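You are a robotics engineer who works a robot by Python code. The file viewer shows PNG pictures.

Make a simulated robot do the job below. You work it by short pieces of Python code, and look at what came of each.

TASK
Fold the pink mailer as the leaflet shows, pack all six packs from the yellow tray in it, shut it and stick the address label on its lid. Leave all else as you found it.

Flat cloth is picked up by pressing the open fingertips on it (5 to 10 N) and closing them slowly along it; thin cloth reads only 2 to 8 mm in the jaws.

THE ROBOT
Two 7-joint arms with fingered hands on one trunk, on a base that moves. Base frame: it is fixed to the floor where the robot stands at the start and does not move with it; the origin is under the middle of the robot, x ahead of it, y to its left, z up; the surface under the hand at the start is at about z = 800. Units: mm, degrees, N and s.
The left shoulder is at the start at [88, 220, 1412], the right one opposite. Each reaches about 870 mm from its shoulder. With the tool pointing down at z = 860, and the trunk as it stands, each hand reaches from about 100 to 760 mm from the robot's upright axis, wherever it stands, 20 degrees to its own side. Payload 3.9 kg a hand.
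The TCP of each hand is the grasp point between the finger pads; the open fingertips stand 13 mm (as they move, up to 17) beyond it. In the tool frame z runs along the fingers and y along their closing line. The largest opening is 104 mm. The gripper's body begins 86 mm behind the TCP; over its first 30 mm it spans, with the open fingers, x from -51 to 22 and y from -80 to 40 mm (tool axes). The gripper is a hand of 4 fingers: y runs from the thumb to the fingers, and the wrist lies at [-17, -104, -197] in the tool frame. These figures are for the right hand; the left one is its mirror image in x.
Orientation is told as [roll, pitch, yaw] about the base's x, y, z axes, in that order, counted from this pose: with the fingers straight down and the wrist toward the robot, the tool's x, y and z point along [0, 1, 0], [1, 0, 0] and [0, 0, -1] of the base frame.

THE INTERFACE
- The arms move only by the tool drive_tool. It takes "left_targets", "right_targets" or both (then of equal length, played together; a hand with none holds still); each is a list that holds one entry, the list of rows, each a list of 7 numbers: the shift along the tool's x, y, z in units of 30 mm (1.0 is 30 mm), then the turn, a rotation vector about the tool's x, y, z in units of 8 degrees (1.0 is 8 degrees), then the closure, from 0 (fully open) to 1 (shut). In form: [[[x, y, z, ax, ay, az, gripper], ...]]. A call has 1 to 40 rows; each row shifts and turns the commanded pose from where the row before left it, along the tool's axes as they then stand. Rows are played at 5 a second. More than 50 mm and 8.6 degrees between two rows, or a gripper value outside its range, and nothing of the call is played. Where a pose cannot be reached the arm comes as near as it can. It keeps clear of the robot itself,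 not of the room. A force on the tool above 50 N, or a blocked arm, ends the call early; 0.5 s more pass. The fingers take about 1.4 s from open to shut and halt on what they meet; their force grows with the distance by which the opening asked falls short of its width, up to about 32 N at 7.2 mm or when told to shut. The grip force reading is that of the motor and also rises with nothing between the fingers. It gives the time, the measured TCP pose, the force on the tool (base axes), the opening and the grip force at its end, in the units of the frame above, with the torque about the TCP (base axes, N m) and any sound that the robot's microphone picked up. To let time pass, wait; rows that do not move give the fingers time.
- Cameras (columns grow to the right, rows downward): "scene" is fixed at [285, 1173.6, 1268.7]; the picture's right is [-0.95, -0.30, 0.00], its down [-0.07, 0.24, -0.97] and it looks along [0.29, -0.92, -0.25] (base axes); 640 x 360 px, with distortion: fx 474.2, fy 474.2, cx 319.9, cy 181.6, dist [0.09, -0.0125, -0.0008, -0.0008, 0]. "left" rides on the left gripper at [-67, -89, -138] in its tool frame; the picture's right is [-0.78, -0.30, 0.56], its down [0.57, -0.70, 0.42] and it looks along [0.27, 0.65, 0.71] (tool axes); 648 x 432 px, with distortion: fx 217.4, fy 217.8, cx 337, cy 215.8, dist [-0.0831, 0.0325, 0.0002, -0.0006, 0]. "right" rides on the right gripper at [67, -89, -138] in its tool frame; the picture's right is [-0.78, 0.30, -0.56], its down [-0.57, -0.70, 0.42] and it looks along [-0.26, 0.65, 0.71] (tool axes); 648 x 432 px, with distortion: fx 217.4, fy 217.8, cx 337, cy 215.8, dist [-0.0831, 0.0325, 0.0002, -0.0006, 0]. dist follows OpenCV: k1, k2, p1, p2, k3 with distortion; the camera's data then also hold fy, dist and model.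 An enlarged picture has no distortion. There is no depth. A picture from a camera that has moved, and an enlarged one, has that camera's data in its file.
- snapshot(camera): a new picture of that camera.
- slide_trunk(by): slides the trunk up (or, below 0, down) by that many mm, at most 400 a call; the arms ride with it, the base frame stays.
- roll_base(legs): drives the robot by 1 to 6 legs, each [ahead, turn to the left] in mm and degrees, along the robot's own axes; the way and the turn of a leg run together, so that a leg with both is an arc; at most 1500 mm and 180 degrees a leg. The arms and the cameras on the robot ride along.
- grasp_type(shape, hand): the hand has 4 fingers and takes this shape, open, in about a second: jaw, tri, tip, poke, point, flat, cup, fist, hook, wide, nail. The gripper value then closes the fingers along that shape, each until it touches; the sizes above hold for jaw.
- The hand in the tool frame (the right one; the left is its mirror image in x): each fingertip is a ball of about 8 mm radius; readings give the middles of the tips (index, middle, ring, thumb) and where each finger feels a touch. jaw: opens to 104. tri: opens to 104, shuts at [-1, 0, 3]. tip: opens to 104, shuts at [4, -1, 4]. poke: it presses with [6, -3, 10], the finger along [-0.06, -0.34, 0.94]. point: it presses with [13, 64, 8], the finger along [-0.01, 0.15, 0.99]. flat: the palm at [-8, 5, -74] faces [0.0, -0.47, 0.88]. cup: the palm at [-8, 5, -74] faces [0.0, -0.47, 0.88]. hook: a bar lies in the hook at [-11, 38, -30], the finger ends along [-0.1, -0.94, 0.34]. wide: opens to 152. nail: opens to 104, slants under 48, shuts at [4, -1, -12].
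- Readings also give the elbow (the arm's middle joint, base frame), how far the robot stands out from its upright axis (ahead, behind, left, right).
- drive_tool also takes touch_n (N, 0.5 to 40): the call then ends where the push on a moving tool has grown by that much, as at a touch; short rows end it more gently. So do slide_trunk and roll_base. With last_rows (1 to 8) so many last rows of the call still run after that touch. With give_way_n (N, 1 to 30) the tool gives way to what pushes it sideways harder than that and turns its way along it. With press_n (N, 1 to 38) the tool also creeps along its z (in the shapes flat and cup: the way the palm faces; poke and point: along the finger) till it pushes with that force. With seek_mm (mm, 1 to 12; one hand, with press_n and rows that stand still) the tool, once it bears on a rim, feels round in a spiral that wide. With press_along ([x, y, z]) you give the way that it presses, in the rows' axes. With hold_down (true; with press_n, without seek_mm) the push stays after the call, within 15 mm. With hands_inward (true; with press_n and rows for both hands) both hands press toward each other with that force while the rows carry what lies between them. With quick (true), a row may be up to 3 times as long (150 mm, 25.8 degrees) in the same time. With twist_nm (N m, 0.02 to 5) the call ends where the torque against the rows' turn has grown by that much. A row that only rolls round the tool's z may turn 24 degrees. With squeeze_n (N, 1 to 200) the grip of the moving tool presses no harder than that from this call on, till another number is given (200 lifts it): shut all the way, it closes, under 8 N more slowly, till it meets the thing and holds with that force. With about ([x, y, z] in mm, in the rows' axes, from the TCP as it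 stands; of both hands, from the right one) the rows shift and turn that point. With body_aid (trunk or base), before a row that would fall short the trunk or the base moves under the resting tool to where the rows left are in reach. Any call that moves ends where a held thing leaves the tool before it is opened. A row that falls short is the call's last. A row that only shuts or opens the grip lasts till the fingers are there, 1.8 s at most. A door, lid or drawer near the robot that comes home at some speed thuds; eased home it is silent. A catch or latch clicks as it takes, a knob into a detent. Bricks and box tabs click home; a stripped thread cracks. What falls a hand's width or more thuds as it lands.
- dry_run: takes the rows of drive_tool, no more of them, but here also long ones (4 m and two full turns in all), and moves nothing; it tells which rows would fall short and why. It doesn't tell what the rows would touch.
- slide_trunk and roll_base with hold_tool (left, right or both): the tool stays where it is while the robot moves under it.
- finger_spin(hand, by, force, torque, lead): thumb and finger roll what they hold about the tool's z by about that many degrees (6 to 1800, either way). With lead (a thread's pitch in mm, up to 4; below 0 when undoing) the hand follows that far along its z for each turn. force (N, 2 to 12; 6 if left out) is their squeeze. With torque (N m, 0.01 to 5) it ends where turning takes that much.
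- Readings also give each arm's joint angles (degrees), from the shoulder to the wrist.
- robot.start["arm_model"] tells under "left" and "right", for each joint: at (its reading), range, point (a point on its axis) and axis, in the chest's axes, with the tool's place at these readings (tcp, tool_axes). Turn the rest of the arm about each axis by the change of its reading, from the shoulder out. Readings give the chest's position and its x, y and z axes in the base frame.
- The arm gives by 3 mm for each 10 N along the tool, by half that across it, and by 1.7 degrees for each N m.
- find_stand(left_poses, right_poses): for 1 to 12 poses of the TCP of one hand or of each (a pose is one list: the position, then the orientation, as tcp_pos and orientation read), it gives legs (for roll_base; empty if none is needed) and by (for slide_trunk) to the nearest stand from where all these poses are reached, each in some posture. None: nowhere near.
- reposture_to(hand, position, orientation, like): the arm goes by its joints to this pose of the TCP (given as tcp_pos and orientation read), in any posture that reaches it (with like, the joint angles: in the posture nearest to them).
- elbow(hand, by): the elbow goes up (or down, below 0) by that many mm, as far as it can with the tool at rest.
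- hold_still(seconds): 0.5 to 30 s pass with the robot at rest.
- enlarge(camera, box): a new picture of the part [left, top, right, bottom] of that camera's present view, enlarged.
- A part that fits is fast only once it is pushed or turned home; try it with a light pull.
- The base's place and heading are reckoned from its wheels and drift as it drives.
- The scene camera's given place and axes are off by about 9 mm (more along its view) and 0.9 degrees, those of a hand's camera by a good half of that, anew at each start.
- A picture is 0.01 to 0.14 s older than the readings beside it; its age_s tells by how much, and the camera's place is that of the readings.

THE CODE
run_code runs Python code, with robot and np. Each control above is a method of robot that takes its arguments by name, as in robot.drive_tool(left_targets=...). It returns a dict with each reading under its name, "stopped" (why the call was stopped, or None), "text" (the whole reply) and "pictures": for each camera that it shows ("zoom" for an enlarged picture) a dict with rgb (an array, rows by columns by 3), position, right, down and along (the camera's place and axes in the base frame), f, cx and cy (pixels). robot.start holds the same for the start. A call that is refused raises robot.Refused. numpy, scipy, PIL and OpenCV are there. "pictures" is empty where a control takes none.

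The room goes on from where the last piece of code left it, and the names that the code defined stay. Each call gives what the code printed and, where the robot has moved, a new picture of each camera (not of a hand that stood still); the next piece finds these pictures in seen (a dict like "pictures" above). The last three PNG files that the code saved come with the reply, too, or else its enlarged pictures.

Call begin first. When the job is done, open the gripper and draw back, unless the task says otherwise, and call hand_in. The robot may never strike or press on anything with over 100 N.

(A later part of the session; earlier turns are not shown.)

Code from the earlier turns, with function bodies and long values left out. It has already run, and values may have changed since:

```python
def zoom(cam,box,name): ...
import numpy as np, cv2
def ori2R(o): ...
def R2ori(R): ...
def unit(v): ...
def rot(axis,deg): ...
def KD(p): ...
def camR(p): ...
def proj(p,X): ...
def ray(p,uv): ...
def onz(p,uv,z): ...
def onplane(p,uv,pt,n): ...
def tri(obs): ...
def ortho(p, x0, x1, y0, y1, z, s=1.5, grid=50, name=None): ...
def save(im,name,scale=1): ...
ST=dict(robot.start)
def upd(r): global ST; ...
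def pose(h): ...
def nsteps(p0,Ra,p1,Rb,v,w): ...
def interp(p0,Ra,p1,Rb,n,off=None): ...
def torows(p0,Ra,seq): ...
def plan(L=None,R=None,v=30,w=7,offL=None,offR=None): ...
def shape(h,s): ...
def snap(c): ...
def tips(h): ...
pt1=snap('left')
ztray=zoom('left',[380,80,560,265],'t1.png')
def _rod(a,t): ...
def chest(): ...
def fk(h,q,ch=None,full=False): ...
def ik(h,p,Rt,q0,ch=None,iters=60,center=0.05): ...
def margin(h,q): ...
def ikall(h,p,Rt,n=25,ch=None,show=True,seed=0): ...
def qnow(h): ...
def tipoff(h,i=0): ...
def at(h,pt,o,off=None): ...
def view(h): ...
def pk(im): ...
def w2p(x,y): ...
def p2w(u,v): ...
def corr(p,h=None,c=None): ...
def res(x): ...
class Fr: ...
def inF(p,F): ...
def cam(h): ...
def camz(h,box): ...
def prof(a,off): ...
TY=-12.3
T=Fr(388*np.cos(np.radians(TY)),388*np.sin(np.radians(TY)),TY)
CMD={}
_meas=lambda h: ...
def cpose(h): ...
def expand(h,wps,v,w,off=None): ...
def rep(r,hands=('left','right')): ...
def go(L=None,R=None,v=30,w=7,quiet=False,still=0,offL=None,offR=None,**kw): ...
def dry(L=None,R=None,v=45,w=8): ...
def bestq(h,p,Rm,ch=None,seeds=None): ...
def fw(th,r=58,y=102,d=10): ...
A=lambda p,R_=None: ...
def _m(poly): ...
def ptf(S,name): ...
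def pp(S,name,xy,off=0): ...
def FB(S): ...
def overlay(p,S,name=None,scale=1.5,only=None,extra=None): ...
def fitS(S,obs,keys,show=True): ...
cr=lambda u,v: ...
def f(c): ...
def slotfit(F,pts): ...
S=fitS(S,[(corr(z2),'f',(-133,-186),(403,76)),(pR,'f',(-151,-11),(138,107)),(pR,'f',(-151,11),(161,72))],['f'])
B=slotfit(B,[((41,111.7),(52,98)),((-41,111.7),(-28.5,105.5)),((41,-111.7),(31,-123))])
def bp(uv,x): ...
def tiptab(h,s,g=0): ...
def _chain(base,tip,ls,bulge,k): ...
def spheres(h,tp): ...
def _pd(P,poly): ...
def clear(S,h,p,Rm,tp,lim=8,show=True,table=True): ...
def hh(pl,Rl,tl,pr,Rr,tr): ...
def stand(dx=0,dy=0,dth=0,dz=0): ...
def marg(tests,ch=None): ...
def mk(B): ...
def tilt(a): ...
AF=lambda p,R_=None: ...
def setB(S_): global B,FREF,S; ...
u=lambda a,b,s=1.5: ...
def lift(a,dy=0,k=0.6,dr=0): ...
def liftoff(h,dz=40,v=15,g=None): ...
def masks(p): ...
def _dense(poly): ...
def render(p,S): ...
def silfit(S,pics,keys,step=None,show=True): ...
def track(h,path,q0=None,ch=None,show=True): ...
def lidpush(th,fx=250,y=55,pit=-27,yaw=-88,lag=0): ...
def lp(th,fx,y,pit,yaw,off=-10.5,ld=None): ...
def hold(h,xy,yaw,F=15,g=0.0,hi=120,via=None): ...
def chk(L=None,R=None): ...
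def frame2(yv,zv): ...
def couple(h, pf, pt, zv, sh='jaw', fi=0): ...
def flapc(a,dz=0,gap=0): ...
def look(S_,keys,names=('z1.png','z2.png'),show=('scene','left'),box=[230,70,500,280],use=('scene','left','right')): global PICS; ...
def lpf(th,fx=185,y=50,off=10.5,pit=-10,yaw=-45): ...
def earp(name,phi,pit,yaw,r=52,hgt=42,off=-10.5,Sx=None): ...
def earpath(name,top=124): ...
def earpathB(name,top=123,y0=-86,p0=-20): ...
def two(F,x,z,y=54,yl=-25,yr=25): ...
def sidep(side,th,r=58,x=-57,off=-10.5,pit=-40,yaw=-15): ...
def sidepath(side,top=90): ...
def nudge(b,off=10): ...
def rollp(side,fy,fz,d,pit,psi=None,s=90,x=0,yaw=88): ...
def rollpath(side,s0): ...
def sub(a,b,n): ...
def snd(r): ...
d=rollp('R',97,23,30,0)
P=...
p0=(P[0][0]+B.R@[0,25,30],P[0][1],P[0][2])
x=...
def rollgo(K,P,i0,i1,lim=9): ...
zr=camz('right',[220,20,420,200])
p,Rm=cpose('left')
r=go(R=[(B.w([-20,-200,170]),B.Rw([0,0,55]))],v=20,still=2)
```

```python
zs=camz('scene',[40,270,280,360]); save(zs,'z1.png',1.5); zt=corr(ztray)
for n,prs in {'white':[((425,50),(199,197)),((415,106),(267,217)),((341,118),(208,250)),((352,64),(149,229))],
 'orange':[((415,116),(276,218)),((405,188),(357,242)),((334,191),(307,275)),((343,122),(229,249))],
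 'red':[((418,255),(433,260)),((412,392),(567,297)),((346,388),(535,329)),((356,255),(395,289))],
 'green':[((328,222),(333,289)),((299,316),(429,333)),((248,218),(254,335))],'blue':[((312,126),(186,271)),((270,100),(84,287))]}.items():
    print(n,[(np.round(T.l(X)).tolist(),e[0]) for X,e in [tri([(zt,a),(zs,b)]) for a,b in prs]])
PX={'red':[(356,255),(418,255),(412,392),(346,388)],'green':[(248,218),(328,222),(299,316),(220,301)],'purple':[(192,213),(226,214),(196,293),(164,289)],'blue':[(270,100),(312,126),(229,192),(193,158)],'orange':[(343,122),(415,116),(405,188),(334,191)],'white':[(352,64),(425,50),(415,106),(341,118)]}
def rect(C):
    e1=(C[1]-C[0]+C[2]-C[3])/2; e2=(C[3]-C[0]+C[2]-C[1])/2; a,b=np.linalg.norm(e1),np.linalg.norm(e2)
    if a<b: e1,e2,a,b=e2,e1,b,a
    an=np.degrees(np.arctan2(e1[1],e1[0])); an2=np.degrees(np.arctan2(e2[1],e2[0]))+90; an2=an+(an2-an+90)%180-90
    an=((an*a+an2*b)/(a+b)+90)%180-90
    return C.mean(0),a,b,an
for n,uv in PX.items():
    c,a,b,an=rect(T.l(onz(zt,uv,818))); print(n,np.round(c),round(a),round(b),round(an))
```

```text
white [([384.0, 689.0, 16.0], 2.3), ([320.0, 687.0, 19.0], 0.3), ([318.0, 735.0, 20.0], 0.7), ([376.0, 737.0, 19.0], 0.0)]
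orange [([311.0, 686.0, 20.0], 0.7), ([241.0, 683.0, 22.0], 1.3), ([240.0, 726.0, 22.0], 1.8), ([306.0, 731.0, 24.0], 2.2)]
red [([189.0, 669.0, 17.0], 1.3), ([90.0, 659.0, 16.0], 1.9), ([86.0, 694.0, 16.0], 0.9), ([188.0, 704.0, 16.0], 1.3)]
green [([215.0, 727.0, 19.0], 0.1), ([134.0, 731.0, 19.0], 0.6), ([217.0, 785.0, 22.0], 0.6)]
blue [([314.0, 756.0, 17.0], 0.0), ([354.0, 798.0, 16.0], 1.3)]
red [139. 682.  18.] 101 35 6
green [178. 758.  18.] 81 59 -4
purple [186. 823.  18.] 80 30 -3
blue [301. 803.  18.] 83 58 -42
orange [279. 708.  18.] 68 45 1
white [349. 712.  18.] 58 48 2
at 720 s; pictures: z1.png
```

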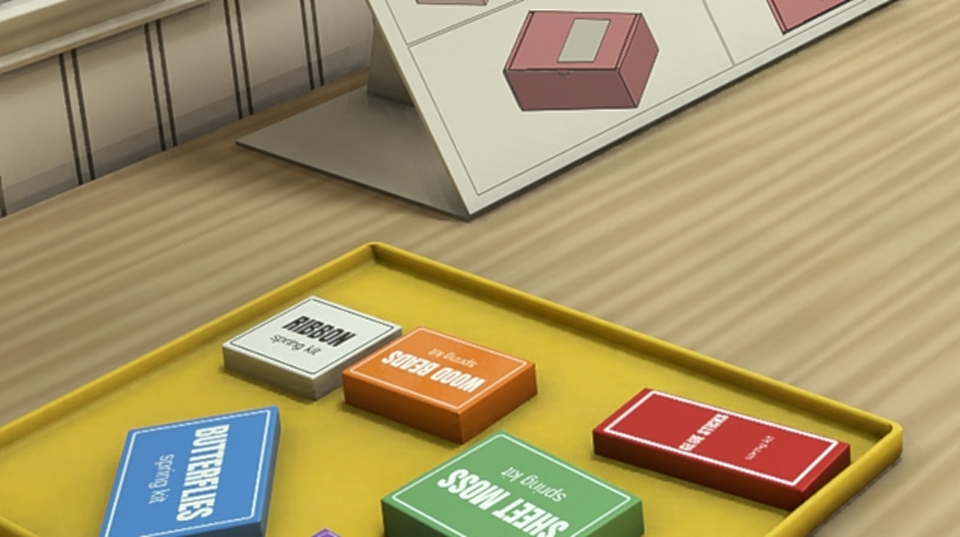

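```python
picks=[(139,682,-84),(178,758,-4),(186,823,-3),(301,803,-42),(269,708,-89),(349,712,0)]
def ptests(bx,bt):
    F=Fr(*T.w([bx,bt,0])[:2],TY)
    return [('left',T.w([x,t,14]),T.Rw([0,0,y])) for x,t,y in picks]+[('left',F.w([3,y,z]),F.Rw([0,0,yaw])) for y,z,yaw in((60,15,0),(60,125,0),(-58,125,0),(-58,15,-90),(-58,125,-90))]
for xr,tr,dth,z in((-260,400,0,1290),(-260,400,10,1290),(-220,400,0,1290),(-300,400,0,1250),(-260,330,10,1290),(-260,400,0,1350)):
    print(xr,tr,dth,z,marg(ptests(200,380),(T.w([xr,tr,z-800]),rot([0,0,1],TY+dth))))
pl=corr(dict(pt1,hand='left'))
ortho(inF(pl,T),-400,200,450,1150,0,s=1,grid=50,name='z1.png');
print(T.l([*ST['robot x, y, heading'][:2],800]),ST['stands out'])
```

```text
-260 400 0 1290 [52, 32, 39, 66, 53, 58, 41, 27, 24, 52, 38]
-260 400 10 1290 [60, 35, 41, 65, 43, 60, 39, 30, 26, 39, 46]
-220 400 0 1290 [45, 29, 35, 57, 62, 50, 36, 22, 23, 45, 30]
-300 400 0 1250 [54, 30, 37, 67, 46, 61, 40, 25, 21, 53, 43]
-260 330 10 1290 [65, 41, 48, 47, 36, 66, 42, 27, 28, 50, 41]
-260 400 0 1350 [62, 44, 50, 61, 47, 66, 43, 33, 31, 47, 45]
[-456.51575155   -2.14517835    0.        ] [548.0, 242.0, 567.0, 569.0]
at 720 s; pictures: z1.png
```

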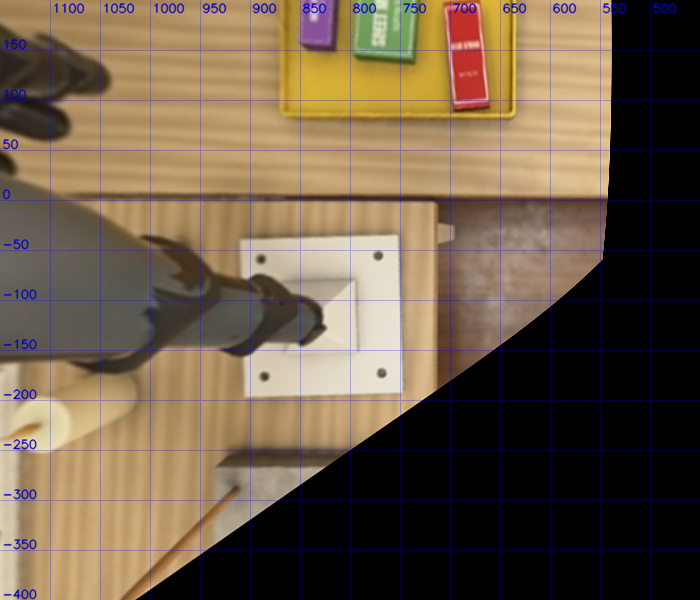

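```python
def wallposes(F,z,g,x=-12,yaw=88):
    return (F.w([x,114.5,z]),F.Rw([0,0,-yaw]),g),(F.w([x,-114.5,z]),F.Rw([0,0,yaw]),g)
def slidebox(Ft,via=(),z=52):
    W=[wallposes(B,125,0.62),wallposes(B,z,0.62)]; W2=[wallposes(F,z+2,1.0) for F in (*via,Ft)]
    chk(L=[w[0] for w in W+W2],R=[w[1] for w in W+W2])
    r=go(L=[W[0][0]],R=[W[0][1]],v=22,quiet=True,still=1)
    r=go(L=[W[1][0]],R=[W[1][1]],v=10,still=1,quiet=True)
    r=go(L=[(None,None,1.0)],R=[(None,None,1.0)],still=4,squeeze_n=10)
    r=go(L=[w[0] for w in W2],R=[w[1] for w in W2],v=9,w=2,still=1)
    if r['stopped']: return r
    W=[wallposes(Ft,z,1.0),wallposes(Ft,z,0.8),wallposes(Ft,z,0.62),wallposes(Ft,130,0.62)]
    r=go(L=[W[0][0]],R=[W[0][1]],still=1,quiet=True)
    r=go(L=[w[0] for w in W[1:3]],R=[w[1] for w in W[1:3]],still=2,squeeze_n=200,quiet=True)
    r=go(L=[W[3][0]],R=[W[3][1]],v=15,still=1)
    setB(dict(S,x=Ft.o[0],y=Ft.o[1],yaw=Ft.yaw)); return r
print(qnow('right'))
slidebox(Fr(*T.w([115,90,0])[:2],TY))
setB(look(S,['x','y','yaw','b'],use=('left','right','scene'),show=('scene',)));print(T.l(B.o))
```

```text
[ 71.7  97.8 -94.1 115.4 -59.1  29.8 137. ]
t=727.6
 L p [-14.3, 114.0, 53.0] o [-0.1, -0.1, -88.1] F [0.2, -0.7, -0.2] w 8.2 ff 10.4 idx [-22, 104, 50] th [-15, 125, 51] q [44, 59, -61, 110, 90, -51, -42]
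 R p [-11.3, -114.0, 52.8] o [0.1, -0.1, 88.2] F [-0.8, 0.9, 0.6] w 5.5 ff 9.9 idx [-18, -105, 49] th [-12, -126, 49] q [61, 68, -92, 92, -50, 38, 99]
  * left_touch: [[-6.9, 4.6, 2.5], [11.0, 4.7, 2.6], [30.6, 6.4, -0.3], [0.0, -5.4, 2.4]]
  * right_touch: [[6.8, 3.6, 4.4], [-10.9, 4.2, 4.0], [-30.5, 4.2, 0.5], [-0.8, -5.7, 3.5]]
  !! left off by 2.6 mm 0.2 deg [-2.3 -0.5  1. ]
t=731.4
 L p [54.1, 232.0, 53.7] o [-0.3, 0.2, -86.7] F [0.7, -0.2, -0.1] w 8.2 ff 10.0 idx [46, 222, 51] th [54, 243, 52] q [44, 60, -53, 90, 105, -62, -64]
 R p [60.8, 2.8, 54.8] o [0.3, -0.1, 89.4] F [0.1, 0.1, -0.7] w 3.7 ff 10.0 idx [54, 12, 51] th [61, -9, 51] q [69, 44, -93, 70, -48, 42, 105]
  * left_touch: [[-6.4, 3.4, 3.2], [11.4, 5.1, 3.0], [31.6, 5.5, -0.9], [0.7, -4.5, 1.9]]
  * right_touch: [[7.4, 2.6, 4.3], [-11.0, 4.0, 3.9], [-30.1, 4.1, -0.5], [0.3, -6.6, 3.4]]
t=736.5
 L p [54.2, 230.8, 130.2] o [-0.3, 0.2, -86.7] F [0.0, 0.4, -0.2] w 39.1 ff 0.0 idx [47, 203, 127] th [53, 259, 127] q [47, 66, -50, 97, 108, -66, -58]
 R p [59.5, 2.3, 129.7] o [0.2, -0.1, 89.3] F [-0.4, 0.1, -0.8] w 37.6 ff 0.1 idx [51, 29, 127] th [59, -28, 127] q [76, 50, -92, 78, -49, 45, 112]
{'x': 508.9, 'y': -18.8, 'yaw': -12.6, 'b': 86.8}
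[113.22309034  90.07457413   0.        ]
at 737 s; pictures: scene, right, left, z1.png
```

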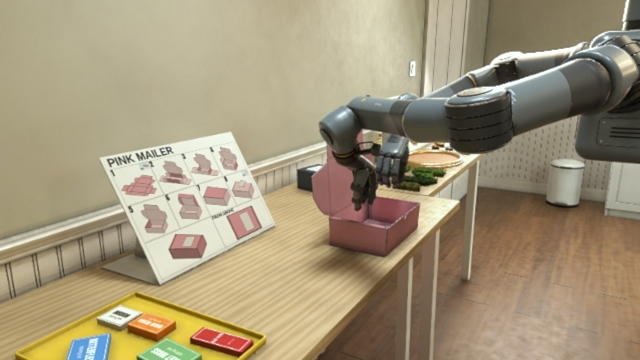

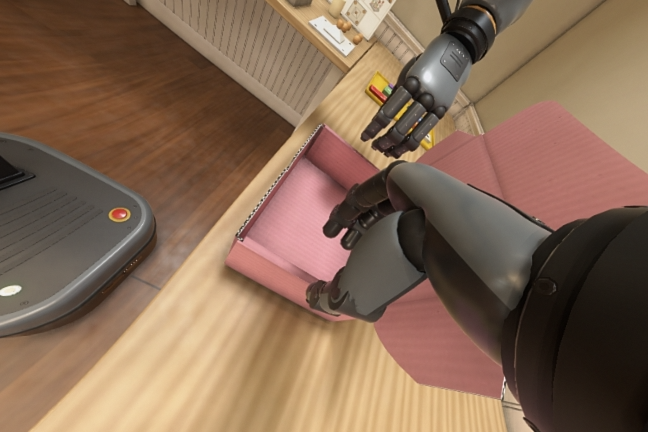

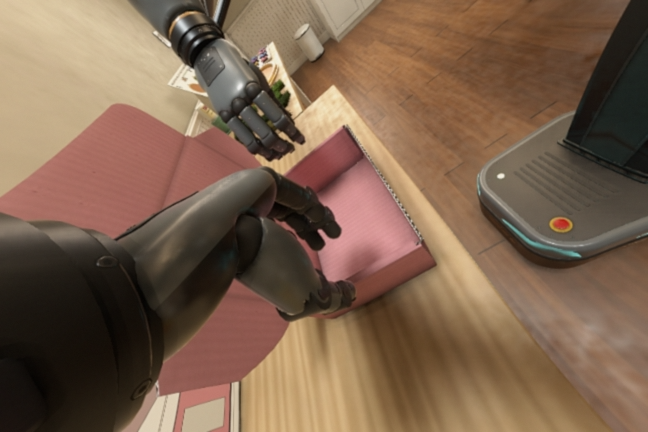

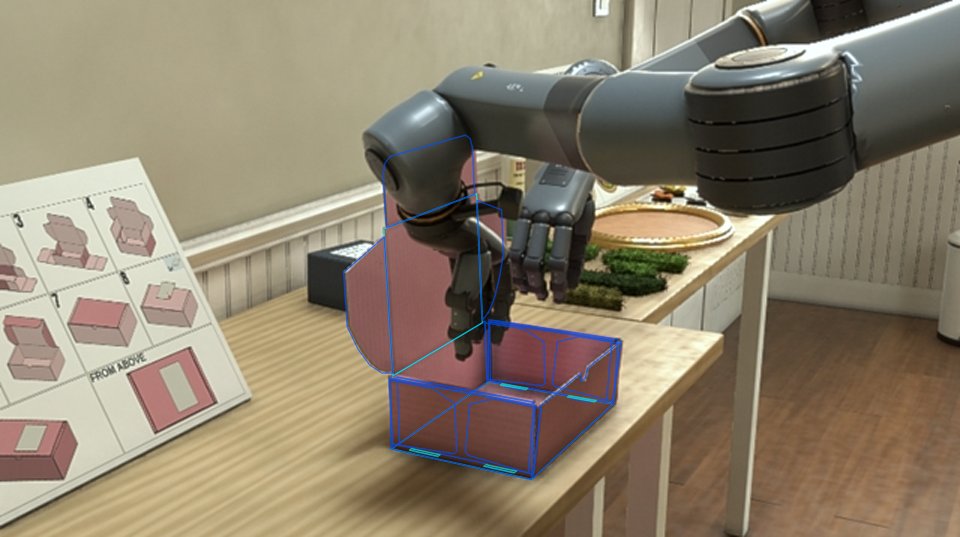

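```python
FREF=T
path=dict(L=[(T.w([20,230,170]),T.Rw([0,0,-70])),(T.w([-80,190,190]),T.Rw([0,0,-50]))],R=[(T.w([20,-50,170]),T.Rw([0,0,70])),(T.w([-80,-170,190]),T.Rw([0,0,50]))])
chk(**path); r=go(**path,v=25)
r=upd(robot.slide_trunk(by=120));CMD.clear()
c=T.l([*ST['robot x, y, heading'][:2],800]); d=np.array([-275,355])-c[:2]; an=np.degrees(np.arctan2(d[1],d[0])); h0=ST['robot x, y, heading'][2]-TY
r=upd(robot.roll_base(legs=[[0,float(an-h0)],[float(np.linalg.norm(d)),0],[0,float(-an)]]));CMD.clear();rep(r)
print(T.l([*ST['robot x, y, heading'][:2],800]),ST['robot x, y, heading'])
```

```text
Traceback (most recent call last):
  File "code95", line 4, in <module>
    chk(**path); r=go(**path,v=25)
    ~~~^^^^^^^^
  File "code51", line 8, in chk
    if not t.startswith('every'): raise Exception(t.split('\n')[0])
                                  ^^^^^^^^^^^^^^^^^^^^^^^^^^^^^^^^^
Exception: left hand would fall short: row 2 (row 2: joint 4, 6 at its end (1 is at the shoulder); short by 25.0 mm and 4.0 degrees; another posture of the arm reaches the last pose; with body_aid the robot looks for a place from which the rows are in reach)
at 737 s; pictures: scene
```

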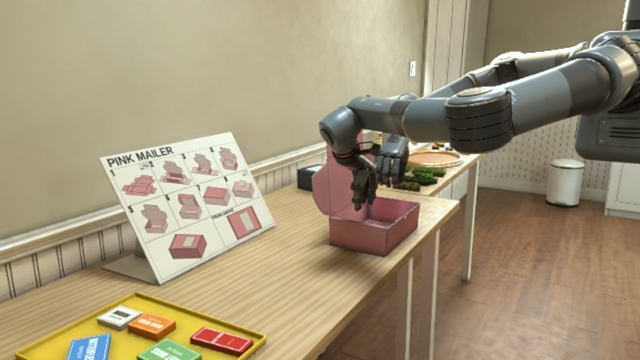

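```python
r=go(L=[(T.w([50,230,130]),T.Rw([0,0,-70]))],R=[(T.w([50,-50,130]),T.Rw([0,0,70]))],v=25,quiet=True)
r=upd(robot.slide_trunk(by=220));CMD.clear()
path=dict(L=[(T.w([-70,190,335]),T.Rw([0,0,-50]))],R=[(T.w([-70,-170,335]),T.Rw([0,0,50]))])
chk(**path); r=go(**path,v=25)
c=T.l([*ST['robot x, y, heading'][:2],800]); d=np.array([-275,355])-c[:2]; an=np.degrees(np.arctan2(d[1],d[0])); h0=ST['robot x, y, heading'][2]-TY
r=upd(robot.roll_base(legs=[[0,float(an-h0)],[float(np.linalg.norm(d)),0],[0,float(-an)]]));CMD.clear();rep(r)
print(T.l([*ST['robot x, y, heading'][:2],800]),ST['robot x, y, heading'])
```

```text
t=745.2
 L p [-70.4, 186.2, 335.9] o [0.1, 0.2, -49.8] F [-0.1, 0.3, 1.0] w 39.1 ff 0.1 idx [-59, 159, 332] th [-89, 208, 333] q [-16, 28, -7, 144, 43, -85, -20]
 R p [-69.3, -171.7, 336.8] o [0.5, -0.3, 50.5] F [-1.1, 0.3, -0.8] w 37.6 ff 0.1 idx [-59, -146, 334] th [-88, -195, 334] q [112, 86, -148, 127, -86, 5, 173]
  !! left off by 3.9 mm 0.3 deg [-0.4 -3.8  0.9]
  !! right off by 2.5 mm 0.8 deg [ 0.7 -1.7  1.8]
t=753.3
 L p [103.5, 543.2, 335.2] o [0.2, -0.1, -49.6] F [0.3, -0.3, 0.0] w 39.1 ff 0.1 idx [115, 516, 332] th [85, 565, 332] q [-16, 28, -7, 144, 43, -85, -21]
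 R p [107.2, 185.7, 336.2] o [0.7, -0.1, 50.5] F [0.1, -0.6, 0.3] w 37.6 ff 0.1 idx [117, 211, 333] th [88, 162, 334] q [113, 86, -148, 127, -87, 5, 174]
[-282.57147517  352.96150803    0.        ] [178.2, 322.4, -12.3]
at 753 s; pictures: scene, right, left
```

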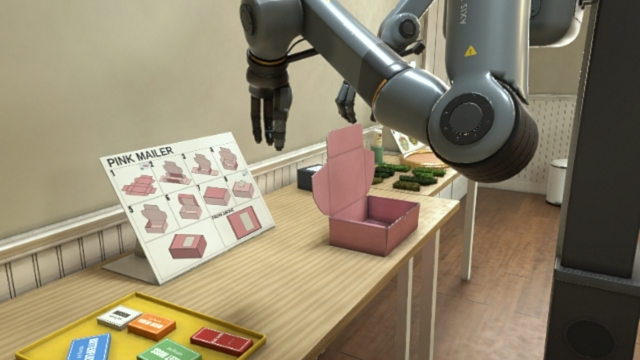

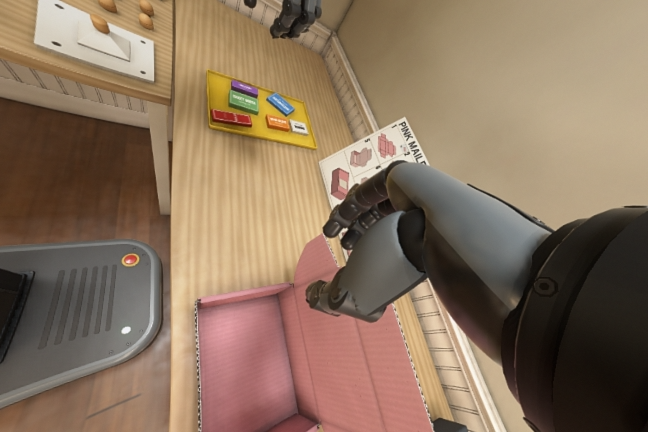

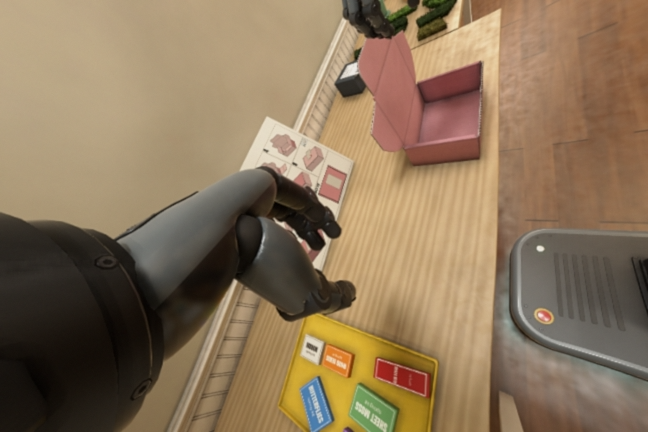

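```python
Sold=dict(S)
S2=look(S,['x','y','yaw'],use=('left','right'),show=()); print('drift',S2['x']-S['x'],S2['y']-S['y'],S2['yaw']-S['yaw'])
tp,tR=T.w([40,-30,380]),T.Rw([0,0,45])
qt,e,a=ik('right',tp,tR,[20,70,-40,120,60,-50,0],center=0.02);print(qt,e,a)
q0=qnow('right')
for t in np.linspace(0,1,9):
    p,Rm,pts,_=fk('right',q0+(qt-q0)*t,full=True); print(np.round(T.l(p)),np.round(T.l(pts[5])),np.round(T.l(pts[3])))
```

```text
{'x': 502.6, 'y': -20.0, 'yaw': -12.7}
drift -6.259954214376307 -1.1964031857609 -0.11778876517540127
[ 64.55216805 137.54613506 -95.57381649 141.043536   132.71487031
 -29.88970757 -59.6206353 ] 4.687428401686771e-13 2.3291707093181067e-14
[106. 185. 336.] [ 55.  92. 532.] [ -69. -107.  782.]
[141. 208. 378.] [ 68.  94. 555.] [ -94. -124.  765.]
[187. 187. 412.] [ 86.  74. 575.] [-122. -136.  753.]
[220. 130. 426.] [ 97.  36. 587.] [-154. -144.  746.]
[223.  57. 419.] [ 96. -10. 590.] [-186. -147.  744.]
[194.  -6. 400.] [ 81. -55. 586.] [-218. -144.  748.]
[142. -44. 381.] [ 52. -90. 580.] [-249. -137.  758.]
[ 86. -51. 372.] [  16. -111.  576.] [-277. -124.  772.]
[ 40. -30. 380.] [ -22. -116.  577.] [-300. -106.  791.]
at 753 s; pictures: 584_zoom.png
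```

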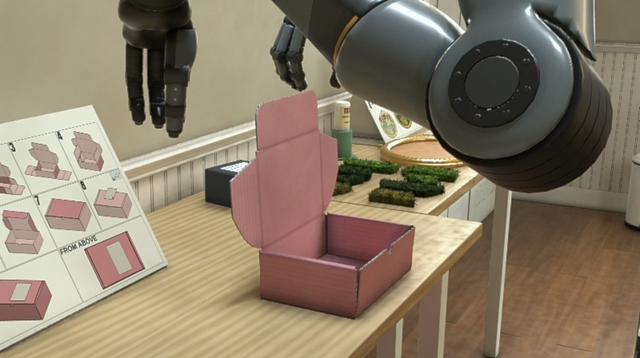

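```python
tp,tR=T.w([170,-60,390]),T.Rw([0,0,35])
qs=ikall('right',tp,tR,n=20)
qt=min(qs,key=lambda q:np.abs(q-[20,70,-40,120,60,-55,0]).sum()); print(qt)
for t in np.linspace(0,1,9):
    p,Rm,pts,_=fk('right',q0+(qt-q0)*t,full=True); print(np.round(T.l(p)),np.round(T.l(pts[5])),np.round(T.l(pts[3])))
```

```text
[-32  89  14 100 -63  45 130] margin 34 elbow [ 110. -188. 1456.]
    [ 43 117 -81 109 -25  28 105] margin 30 elbow [ 150. -177. 1561.]
    [  2 121 -45 111  -6  24  91] margin 26 elbow [ 167. -168. 1587.]
    [-18  60  21 122  81 -70 -22] margin 22 elbow [ 105. -153. 1324.]
    [  99    3  121  104  -60  -97 -123] margin 18 elbow [ 513.   85. 1493.]
    [108   8 138 123 115  90  34] margin 9 elbow [ 507.   78. 1539.]
[-18.39810545  60.48874398  21.17729548 121.63122189  80.51868225
 -70.39060016 -22.06491742]
[106. 185. 336.] [ 55.  92. 532.] [ -69. -107.  782.]
[153. 275. 383.] [ 79. 140. 545.] [ -46. -106.  749.]
[209. 326. 441.] [102. 174. 563.] [ -33. -107.  708.]
[272. 324. 488.] [127. 184. 584.] [ -34. -111.  663.]
[323. 269. 503.] [152. 165. 601.] [ -50. -117.  617.]
[343. 182. 483.] [171. 116. 608.] [ -82. -123.  576.]
[319.  88. 441.] [173.  42. 603.] [-128. -128.  544.]
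[256.   6. 403.] [149. -46. 592.] [-187. -130.  525.]
[170. -60. 390.] [  94. -134.  587.] [-253. -127.  524.]
at 753 s; pictures: none, as the robot has not moved
```

```python
r=upd(robot.reposture_to(hand='right',position=list(map(float,tp)),orientation=list(map(float,R2ori(tR))),like=list(map(float,qt))));CMD.clear();rep(r)
path=dict(R=[(T.w([100,-110,350]),T.Rw([0,0,60])),(T.w([70,-120,250]),T.Rw([0,0,70]))],L=[(T.w([130,420,330]),T.Rw([0,0,-60])),(T.w([90,320,250]),T.Rw([0,0,-70]))])
chk(**path); r=go(**path,v=25)
r=upd(robot.slide_trunk(by=-100));CMD.clear();rep(r)
S2=look(S2,['x','y','yaw','b'],use=('left','right'),show=('left','right')); print('drift',S2['x']-S['x'],S2['y']-S['y'],S2['yaw']-S['yaw'])
```

```text
t=758.4
 L p [103.3, 542.7, 335.4] o [0.2, -0.1, -49.6] F [-0.3, -0.8, -0.4] w 39.1 ff 0.1 idx [115, 516, 332] th [85, 564, 332] q [-16, 28, -7, 144, 43, -85, -21]
 R p [169.0, -60.3, 390.5] o [-0.2, 0.2, 34.8] F [-0.2, -0.6, 0.0] w 37.8 ff 0.0 idx [186, -38, 387] th [144, -78, 388] q [-18, 60, 21, 122, 80, -71, -22]
t=761.9
 L p [90.4, 318.6, 250.4] o [0.2, 0.0, -70.0] F [-0.0, -0.4, -0.6] w 39.1 ff 0.0 idx [92, 290, 247] th [81, 345, 247] q [0, 18, -46, 123, 24, -74, -18]
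 R p [71.3, -120.2, 249.1] o [0.0, -0.6, 70.1] F [0.1, -0.7, 0.3] w 37.8 ff 0.0 idx [72, -93, 246] th [61, -149, 247] q [-23, 54, 18, 102, 94, -82, -80]
t=763.6
 L p [90.6, 319.6, 150.5] o [0.2, -0.1, -70.0] F [0.6, 0.7, -0.9] w 39.1 ff 0.1 idx [92, 290, 147] th [81, 346, 147] q [0, 18, -46, 123, 24, -74, -18]
 R p [70.6, -119.6, 149.8] o [0.0, -0.6, 70.1] F [0.7, 0.6, 0.4] w 37.8 ff 0.0 idx [71, -92, 147] th [60, -148, 147] q [-23, 54, 18, 102, 94, -82, -80]
{'x': 504.6, 'y': -22.1, 'yaw': -12.2, 'b': 87.5}
drift -4.285653514716955 -3.3597361401468078 0.4501888816330517
at 764 s; pictures: scene, right, left, z1.png, z2.png
```

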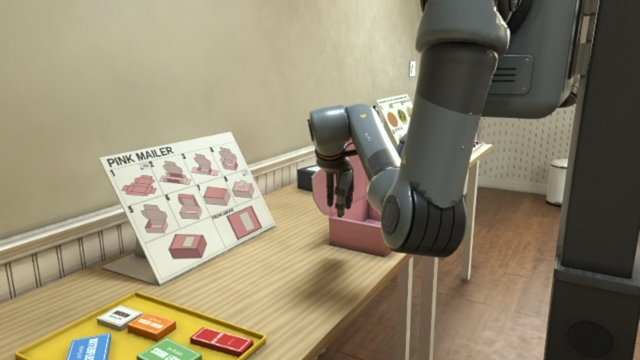

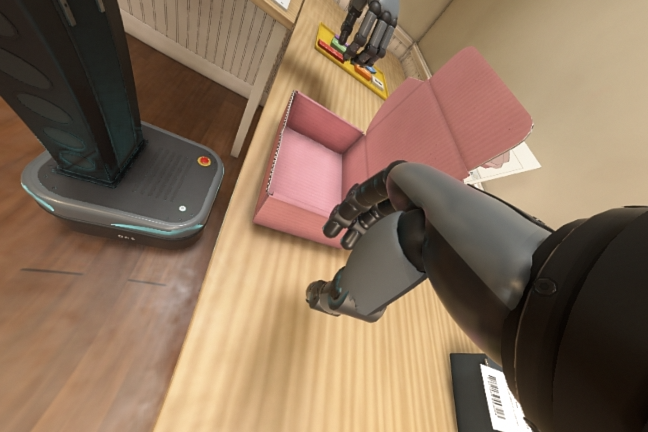

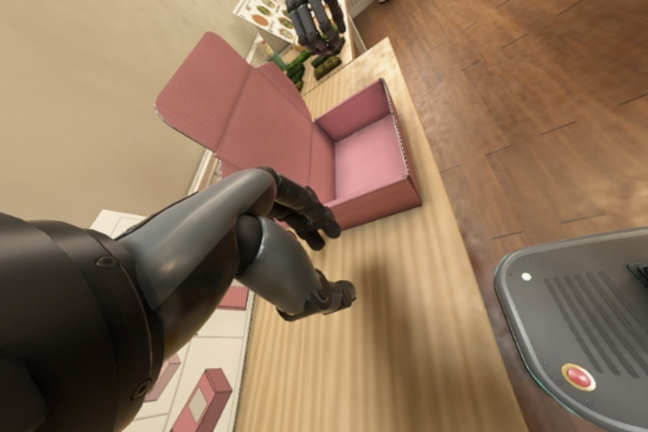

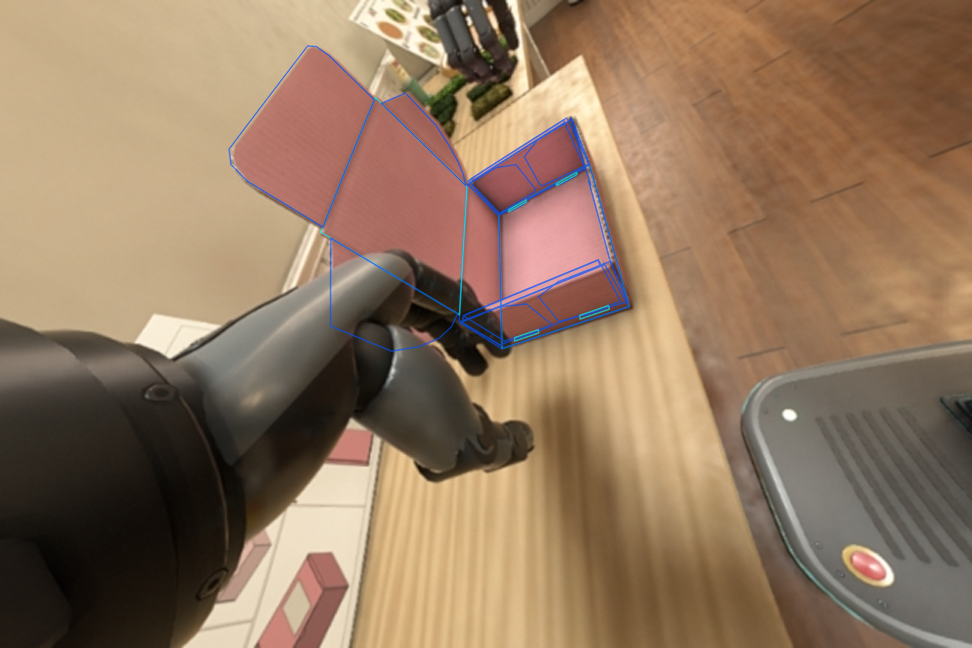

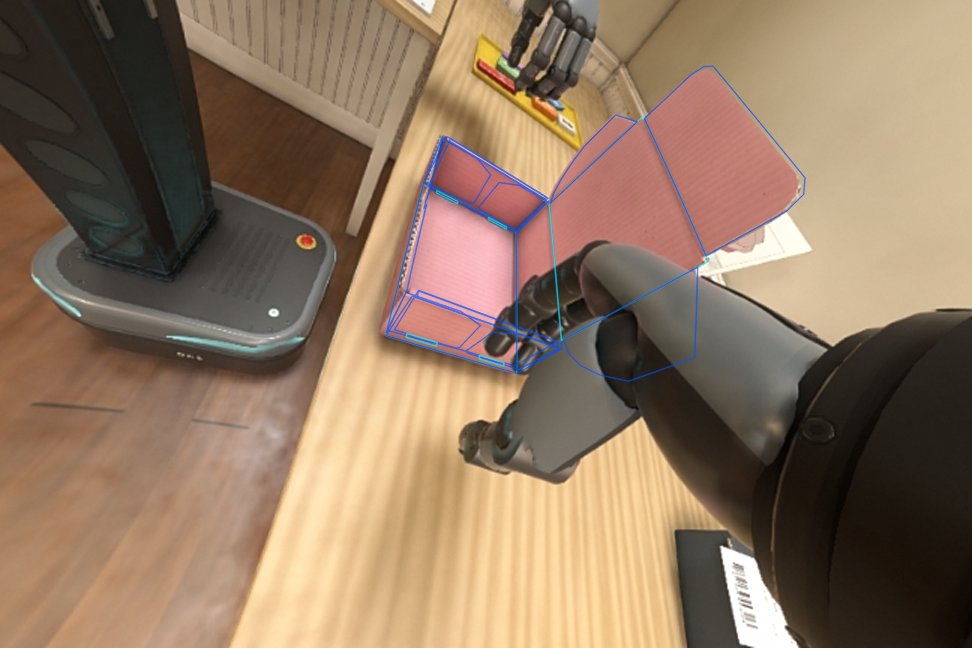

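```python
SCN=np.array([S2['x']-S['x'],S2['y']-S['y'],0.0])
_corr0=corr
def corr(p,h=None,c=None):
    q=_corr0(p,h,c)
    if (h or p['hand'])=='scene': q['position']=q['position']+SCN
    return q
setB(S2); print('elbows',T.l(ST['left_elbow']),T.l(ST['right_elbow']))
r=upd(robot.elbow(hand='left',by=100));print(qnow('left'),T.l(ST['left_elbow']))
slidebox(Fr(*T.w([200,370,0])[:2],TY))
print('elbows',T.l(ST['left_elbow']),T.l(ST['right_elbow']))
r=go(L=[(B.w([-30,210,160]),B.Rw([0,0,-65]))],R=[(B.w([-30,-210,160]),B.Rw([0,0,60]))],v=22,still=2)
setB(look(S,['x','y','yaw','b'],use=('left','right'),show=('scene','right'),box=[170,90,440,300]));print(T.l(B.o))
```

```text
elbows [-190.88679718  643.15434017  272.8       ] [-281.25280508 -112.64531227  398.9       ]
[ 28.7  44.6 -70.7 125.6  32.1 -52.6  13.6] [-65.39011164 744.00389107 366.        ]
t=772.0
 L p [-12.1, 114.8, 51.5] o [-0.1, 0.0, -88.1] F [0.3, -3.2, -0.7] w 5.7 ff 10.3 idx [-19, 107, 47] th [-13, 127, 50] q [39, 19, -81, 92, 46, -42, -8]
 R p [-11.4, -112.6, 52.8] o [0.3, 0.2, 88.1] F [-1.1, 2.9, 0.3] w 3.9 ff 10.0 idx [-18, -106, 49] th [-12, -126, 50] q [-9, 48, -5, 95, 85, -79, -90]
  * left_touch: [[-7.2, 3.3, 5.4], [11.1, 5.0, 4.4], [30.6, 5.1, 0.1], [0.4, -5.8, 1.8]]
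  * right_touch: [[6.5, 1.9, 4.1], [-11.3, 2.5, 4.8], [-28.8, 3.6, 1.1], [0.9, -6.9, 2.9]]
t=779.2
 L p [79.4, 397.9, 54.6] o [-0.2, -0.1, -88.2] F [-0.0, -5.0, -0.6] w 5.7 ff 9.8 idx [72, 389, 51] th [79, 409, 53] q [40, 55, -71, 98, 93, -40, -56]
 R p [78.2, 169.2, 54.2] o [0.4, 0.3, 88.3] F [-0.5, 4.5, -0.4] w 3.9 ff 10.3 idx [71, 178, 50] th [78, 156, 52] q [12, 27, -31, 95, 60, -71, -59]
  * left_touch: [[-7.1, 3.9, 3.4], [11.1, 4.4, 3.8], [31.8, 5.5, 0.4], [-0.5, -4.7, 2.7]]
  * right_touch: [[7.0, 2.4, 4.4], [-10.9, 2.5, 3.8], [-30.1, 2.8, -0.1], [1.4, -7.1, 2.4]]
t=789.4
 L p [82.3, 400.0, 132.3] o [0.0, 0.1, -88.1] F [-0.9, -0.2, -0.3] w 40.2 ff 0.1 idx [74, 372, 128] th [81, 429, 128] q [44, 64, -69, 109, 94, -43, -48]
 R p [79.6, 169.3, 128.9] o [0.4, 0.1, 88.2] F [0.2, 1.1, 0.3] w 34.5 ff 0.0 idx [72, 197, 124] th [79, 142, 127] q [13, 30, -28, 107, 62, -78, -51]
  !! left off by 4.2 mm 0.1 deg [3.2 1.5 2.3]
elbows [-39.53536901 802.86280954 470.8       ] [-117.33324365   -2.59942464  311.9       ]
t=791.3
 L p [-28.5, 210.9, 162.0] o [-0.1, 0.1, -65.0] F [-0.4, 0.2, 0.0] w 40.0 ff 0.1 idx [-25, 182, 158] th [-41, 237, 158] q [36, 85, -67, 122, 90, -29, -30]
 R p [-28.9, -210.1, 159.6] o [0.2, 0.5, 60.3] F [-0.2, 1.0, 0.4] w 34.5 ff 0.1 idx [-23, -182, 155] th [-42, -234, 158] q [-4, 35, -14, 122, 54, -74, -32]
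  !! left off by 2.7 mm 0.1 deg [1.5 0.9 2. ]
{'x': 650.9, 'y': 233.6, 'yaw': -12.6, 'b': 87.0}
[198.15696689 366.8525355    0.        ]
at 791 s; pictures: scene, right, left, z1.png, z2.png
```

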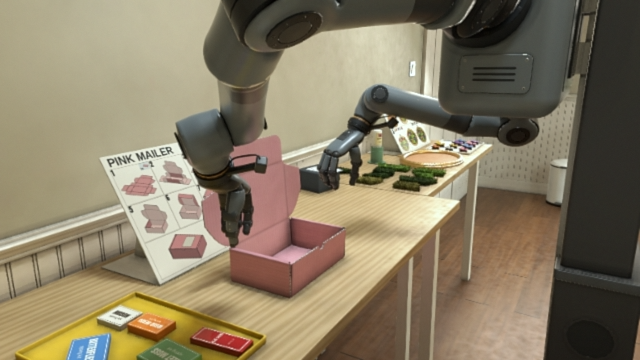

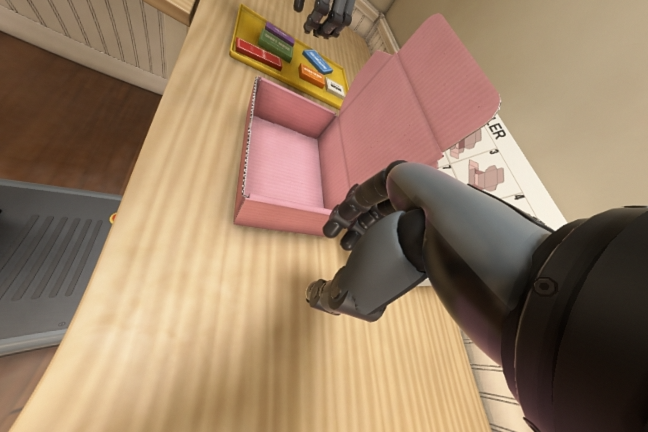

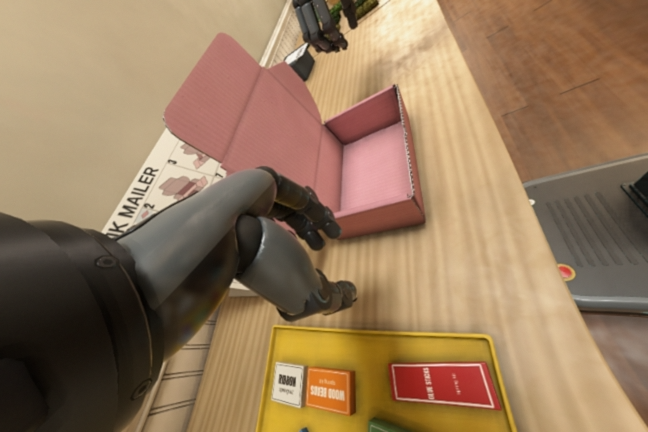

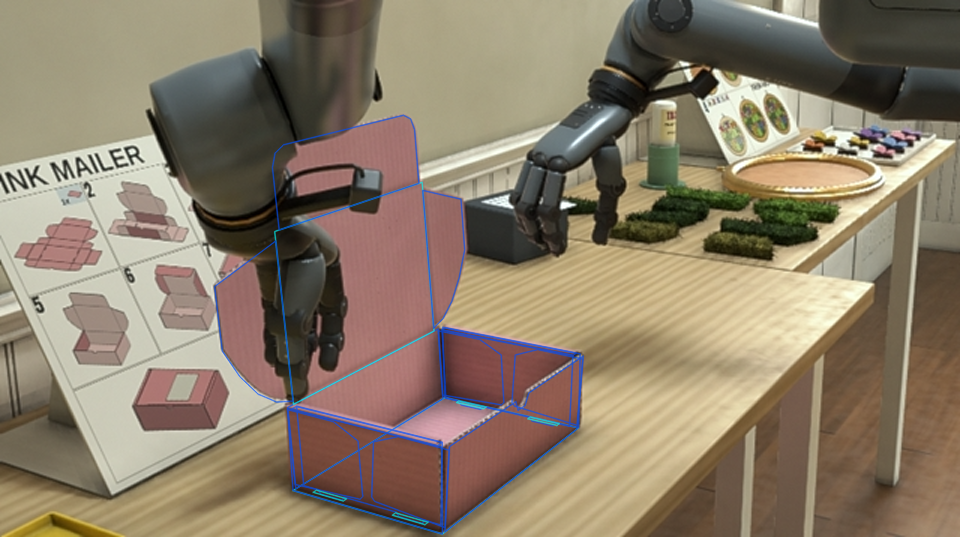

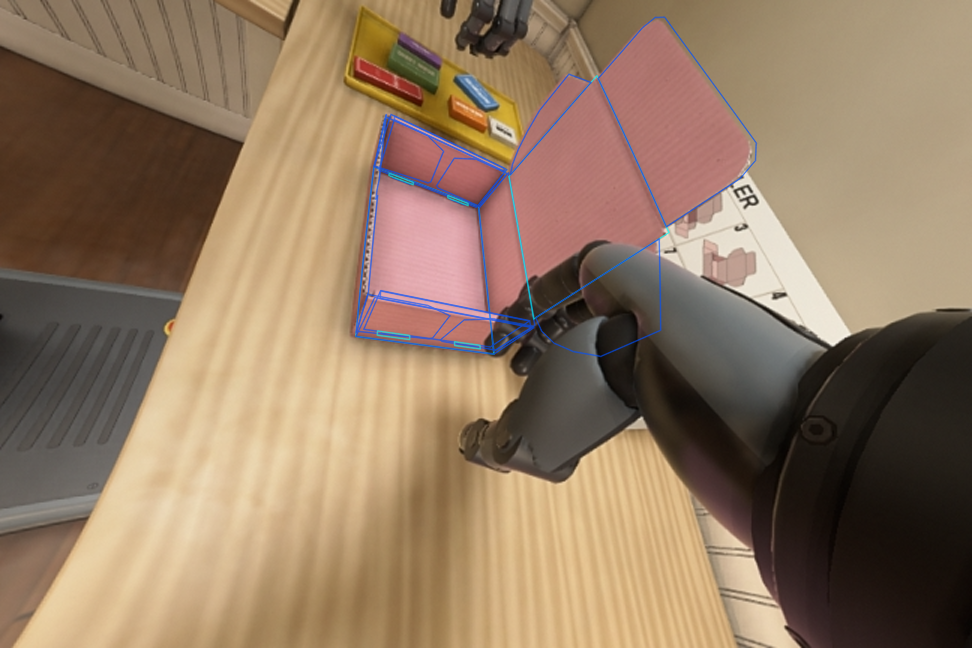

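```python
FREF=T
path=[(T.w([200,760,170]),T.Rw([0,0,-50])),(T.w([270,890,150]),T.Rw([0,5,-25]))]
chk(L=path); r=go(L=path,v=25,still=2); print(T.l(ST['left_elbow']))
def zoomon(h,P,m=15):
    uv=proj(cam(h),P); x0,y0=uv.min(0)-m; x1,y1=uv.max(0)+m
    return camz(h,[max(0,x0),max(0,y0),min(647,x1),min(431,y1)])
TR=T.w([[80,635,10],[400,635,10],[400,860,10],[80,860,10]])
v1=zoomon('left',TR,5); save(v1,'z1.png',1.5)
ortho(inF(v1,T),60,420,620,880,18,s=2.6,grid=20,name='z2.png');
```

```text
t=794.8
 L p [271.6, 893.2, 150.1] o [-0.1, 5.4, -25.1] F [-0.6, 0.6, -0.4] w 40.0 ff 0.1 idx [292, 874, 143] th [245, 905, 149] q [36, 79, -59, 70, 116, -40, -43]
  !! left off by 3.6 mm 0.4 deg [1.6 3.2 0.1]
[-92.33647689 843.65083483 519.5       ]
at 795 s; pictures: scene, left, z1.png, z2.png
```

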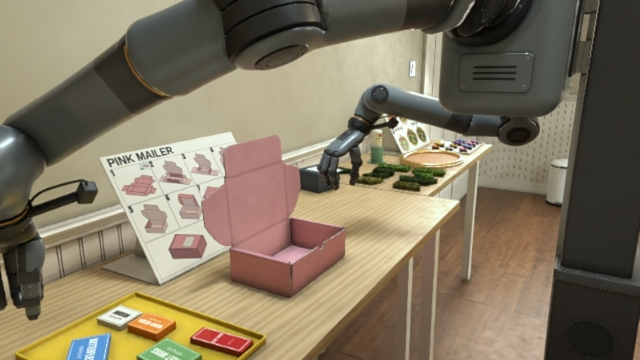

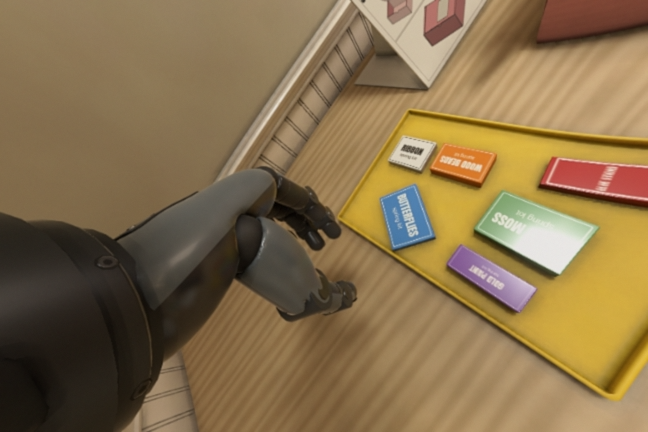

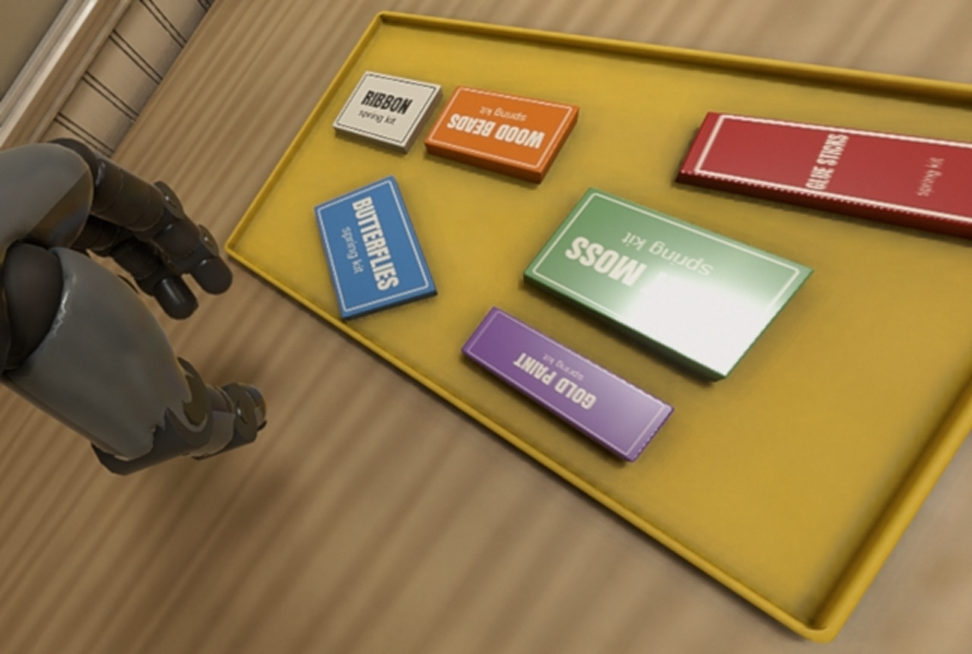

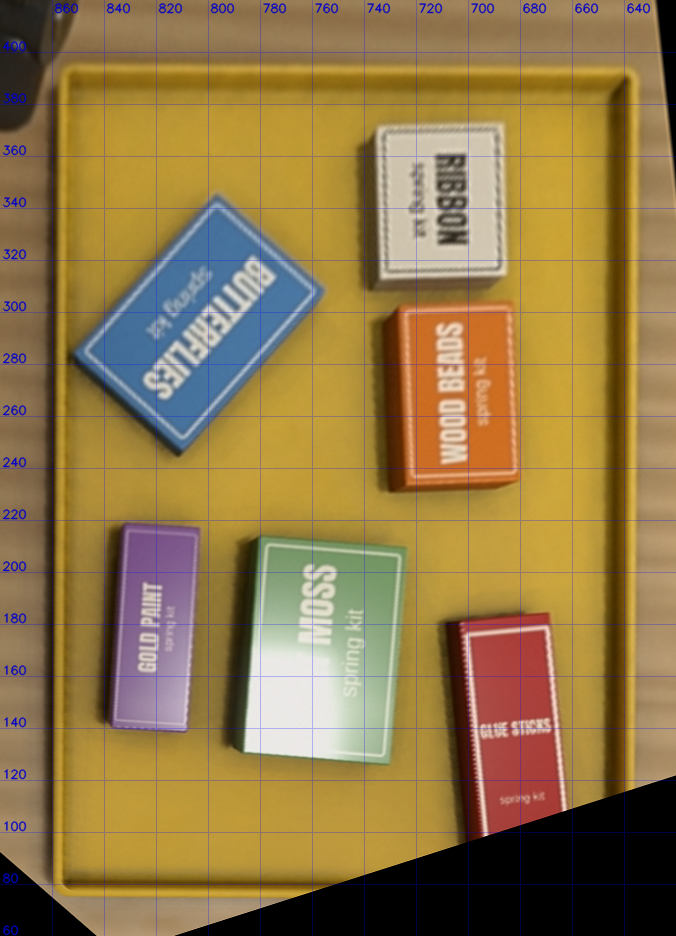

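```python
import inspect, time
import glob
print(S); print(B,T)
ps=camz('scene',[120,50,560,300]); pl=cam('left'); pr=cam('right')
save(ps,'a1.png'); save(pl,'a2.png',1.5); save(pr,'a3.png',1.5)
print(sorted(glob.glob('*.png')))
rep(ST)
```

```text
{'x': 650.8528077660931, 'y': 233.56240120635732, 'yaw': -12.555203285559013, 'f': 85.5, 'b': 87.01026066684086, 'lid': -0.7497309113399826, 'lfL': -7.969291252091624, 'eFL': 90, 'eFR': 90, 'eBR': 90, 'eBL': 90, 'sL': 90, 'sR': 90, 'brR': 90, 'inR': 90, 'brL': 90, 'inL': 90}
Fr(650.9,233.6,-12.56) Fr(379.1,-82.7,-12.30)
['a1.png', 'a2.png', 'a3.png', 't1.png', 'z1.png', 'z2.png', 'z3.png']
t=794.8
 L p [271.6, 893.2, 150.1] o [-0.1, 5.4, -25.1] F [-0.6, 0.6, -0.4] w 40.0 ff 0.1 idx [292, 874, 143] th [245, 905, 149] q [36, 79, -59, 70, 116, -40, -43]
 R p [171.3, 159.9, 159.5] o [0.2, 0.4, 60.4] F [-0.6, -0.9, 0.7] w 34.5 ff 0.0 idx [177, 188, 155] th [158, 136, 157] q [-4, 35, -14, 122, 54, -74, -33]
at 795 s; pictures: a1.png, a2.png, a3.png
```

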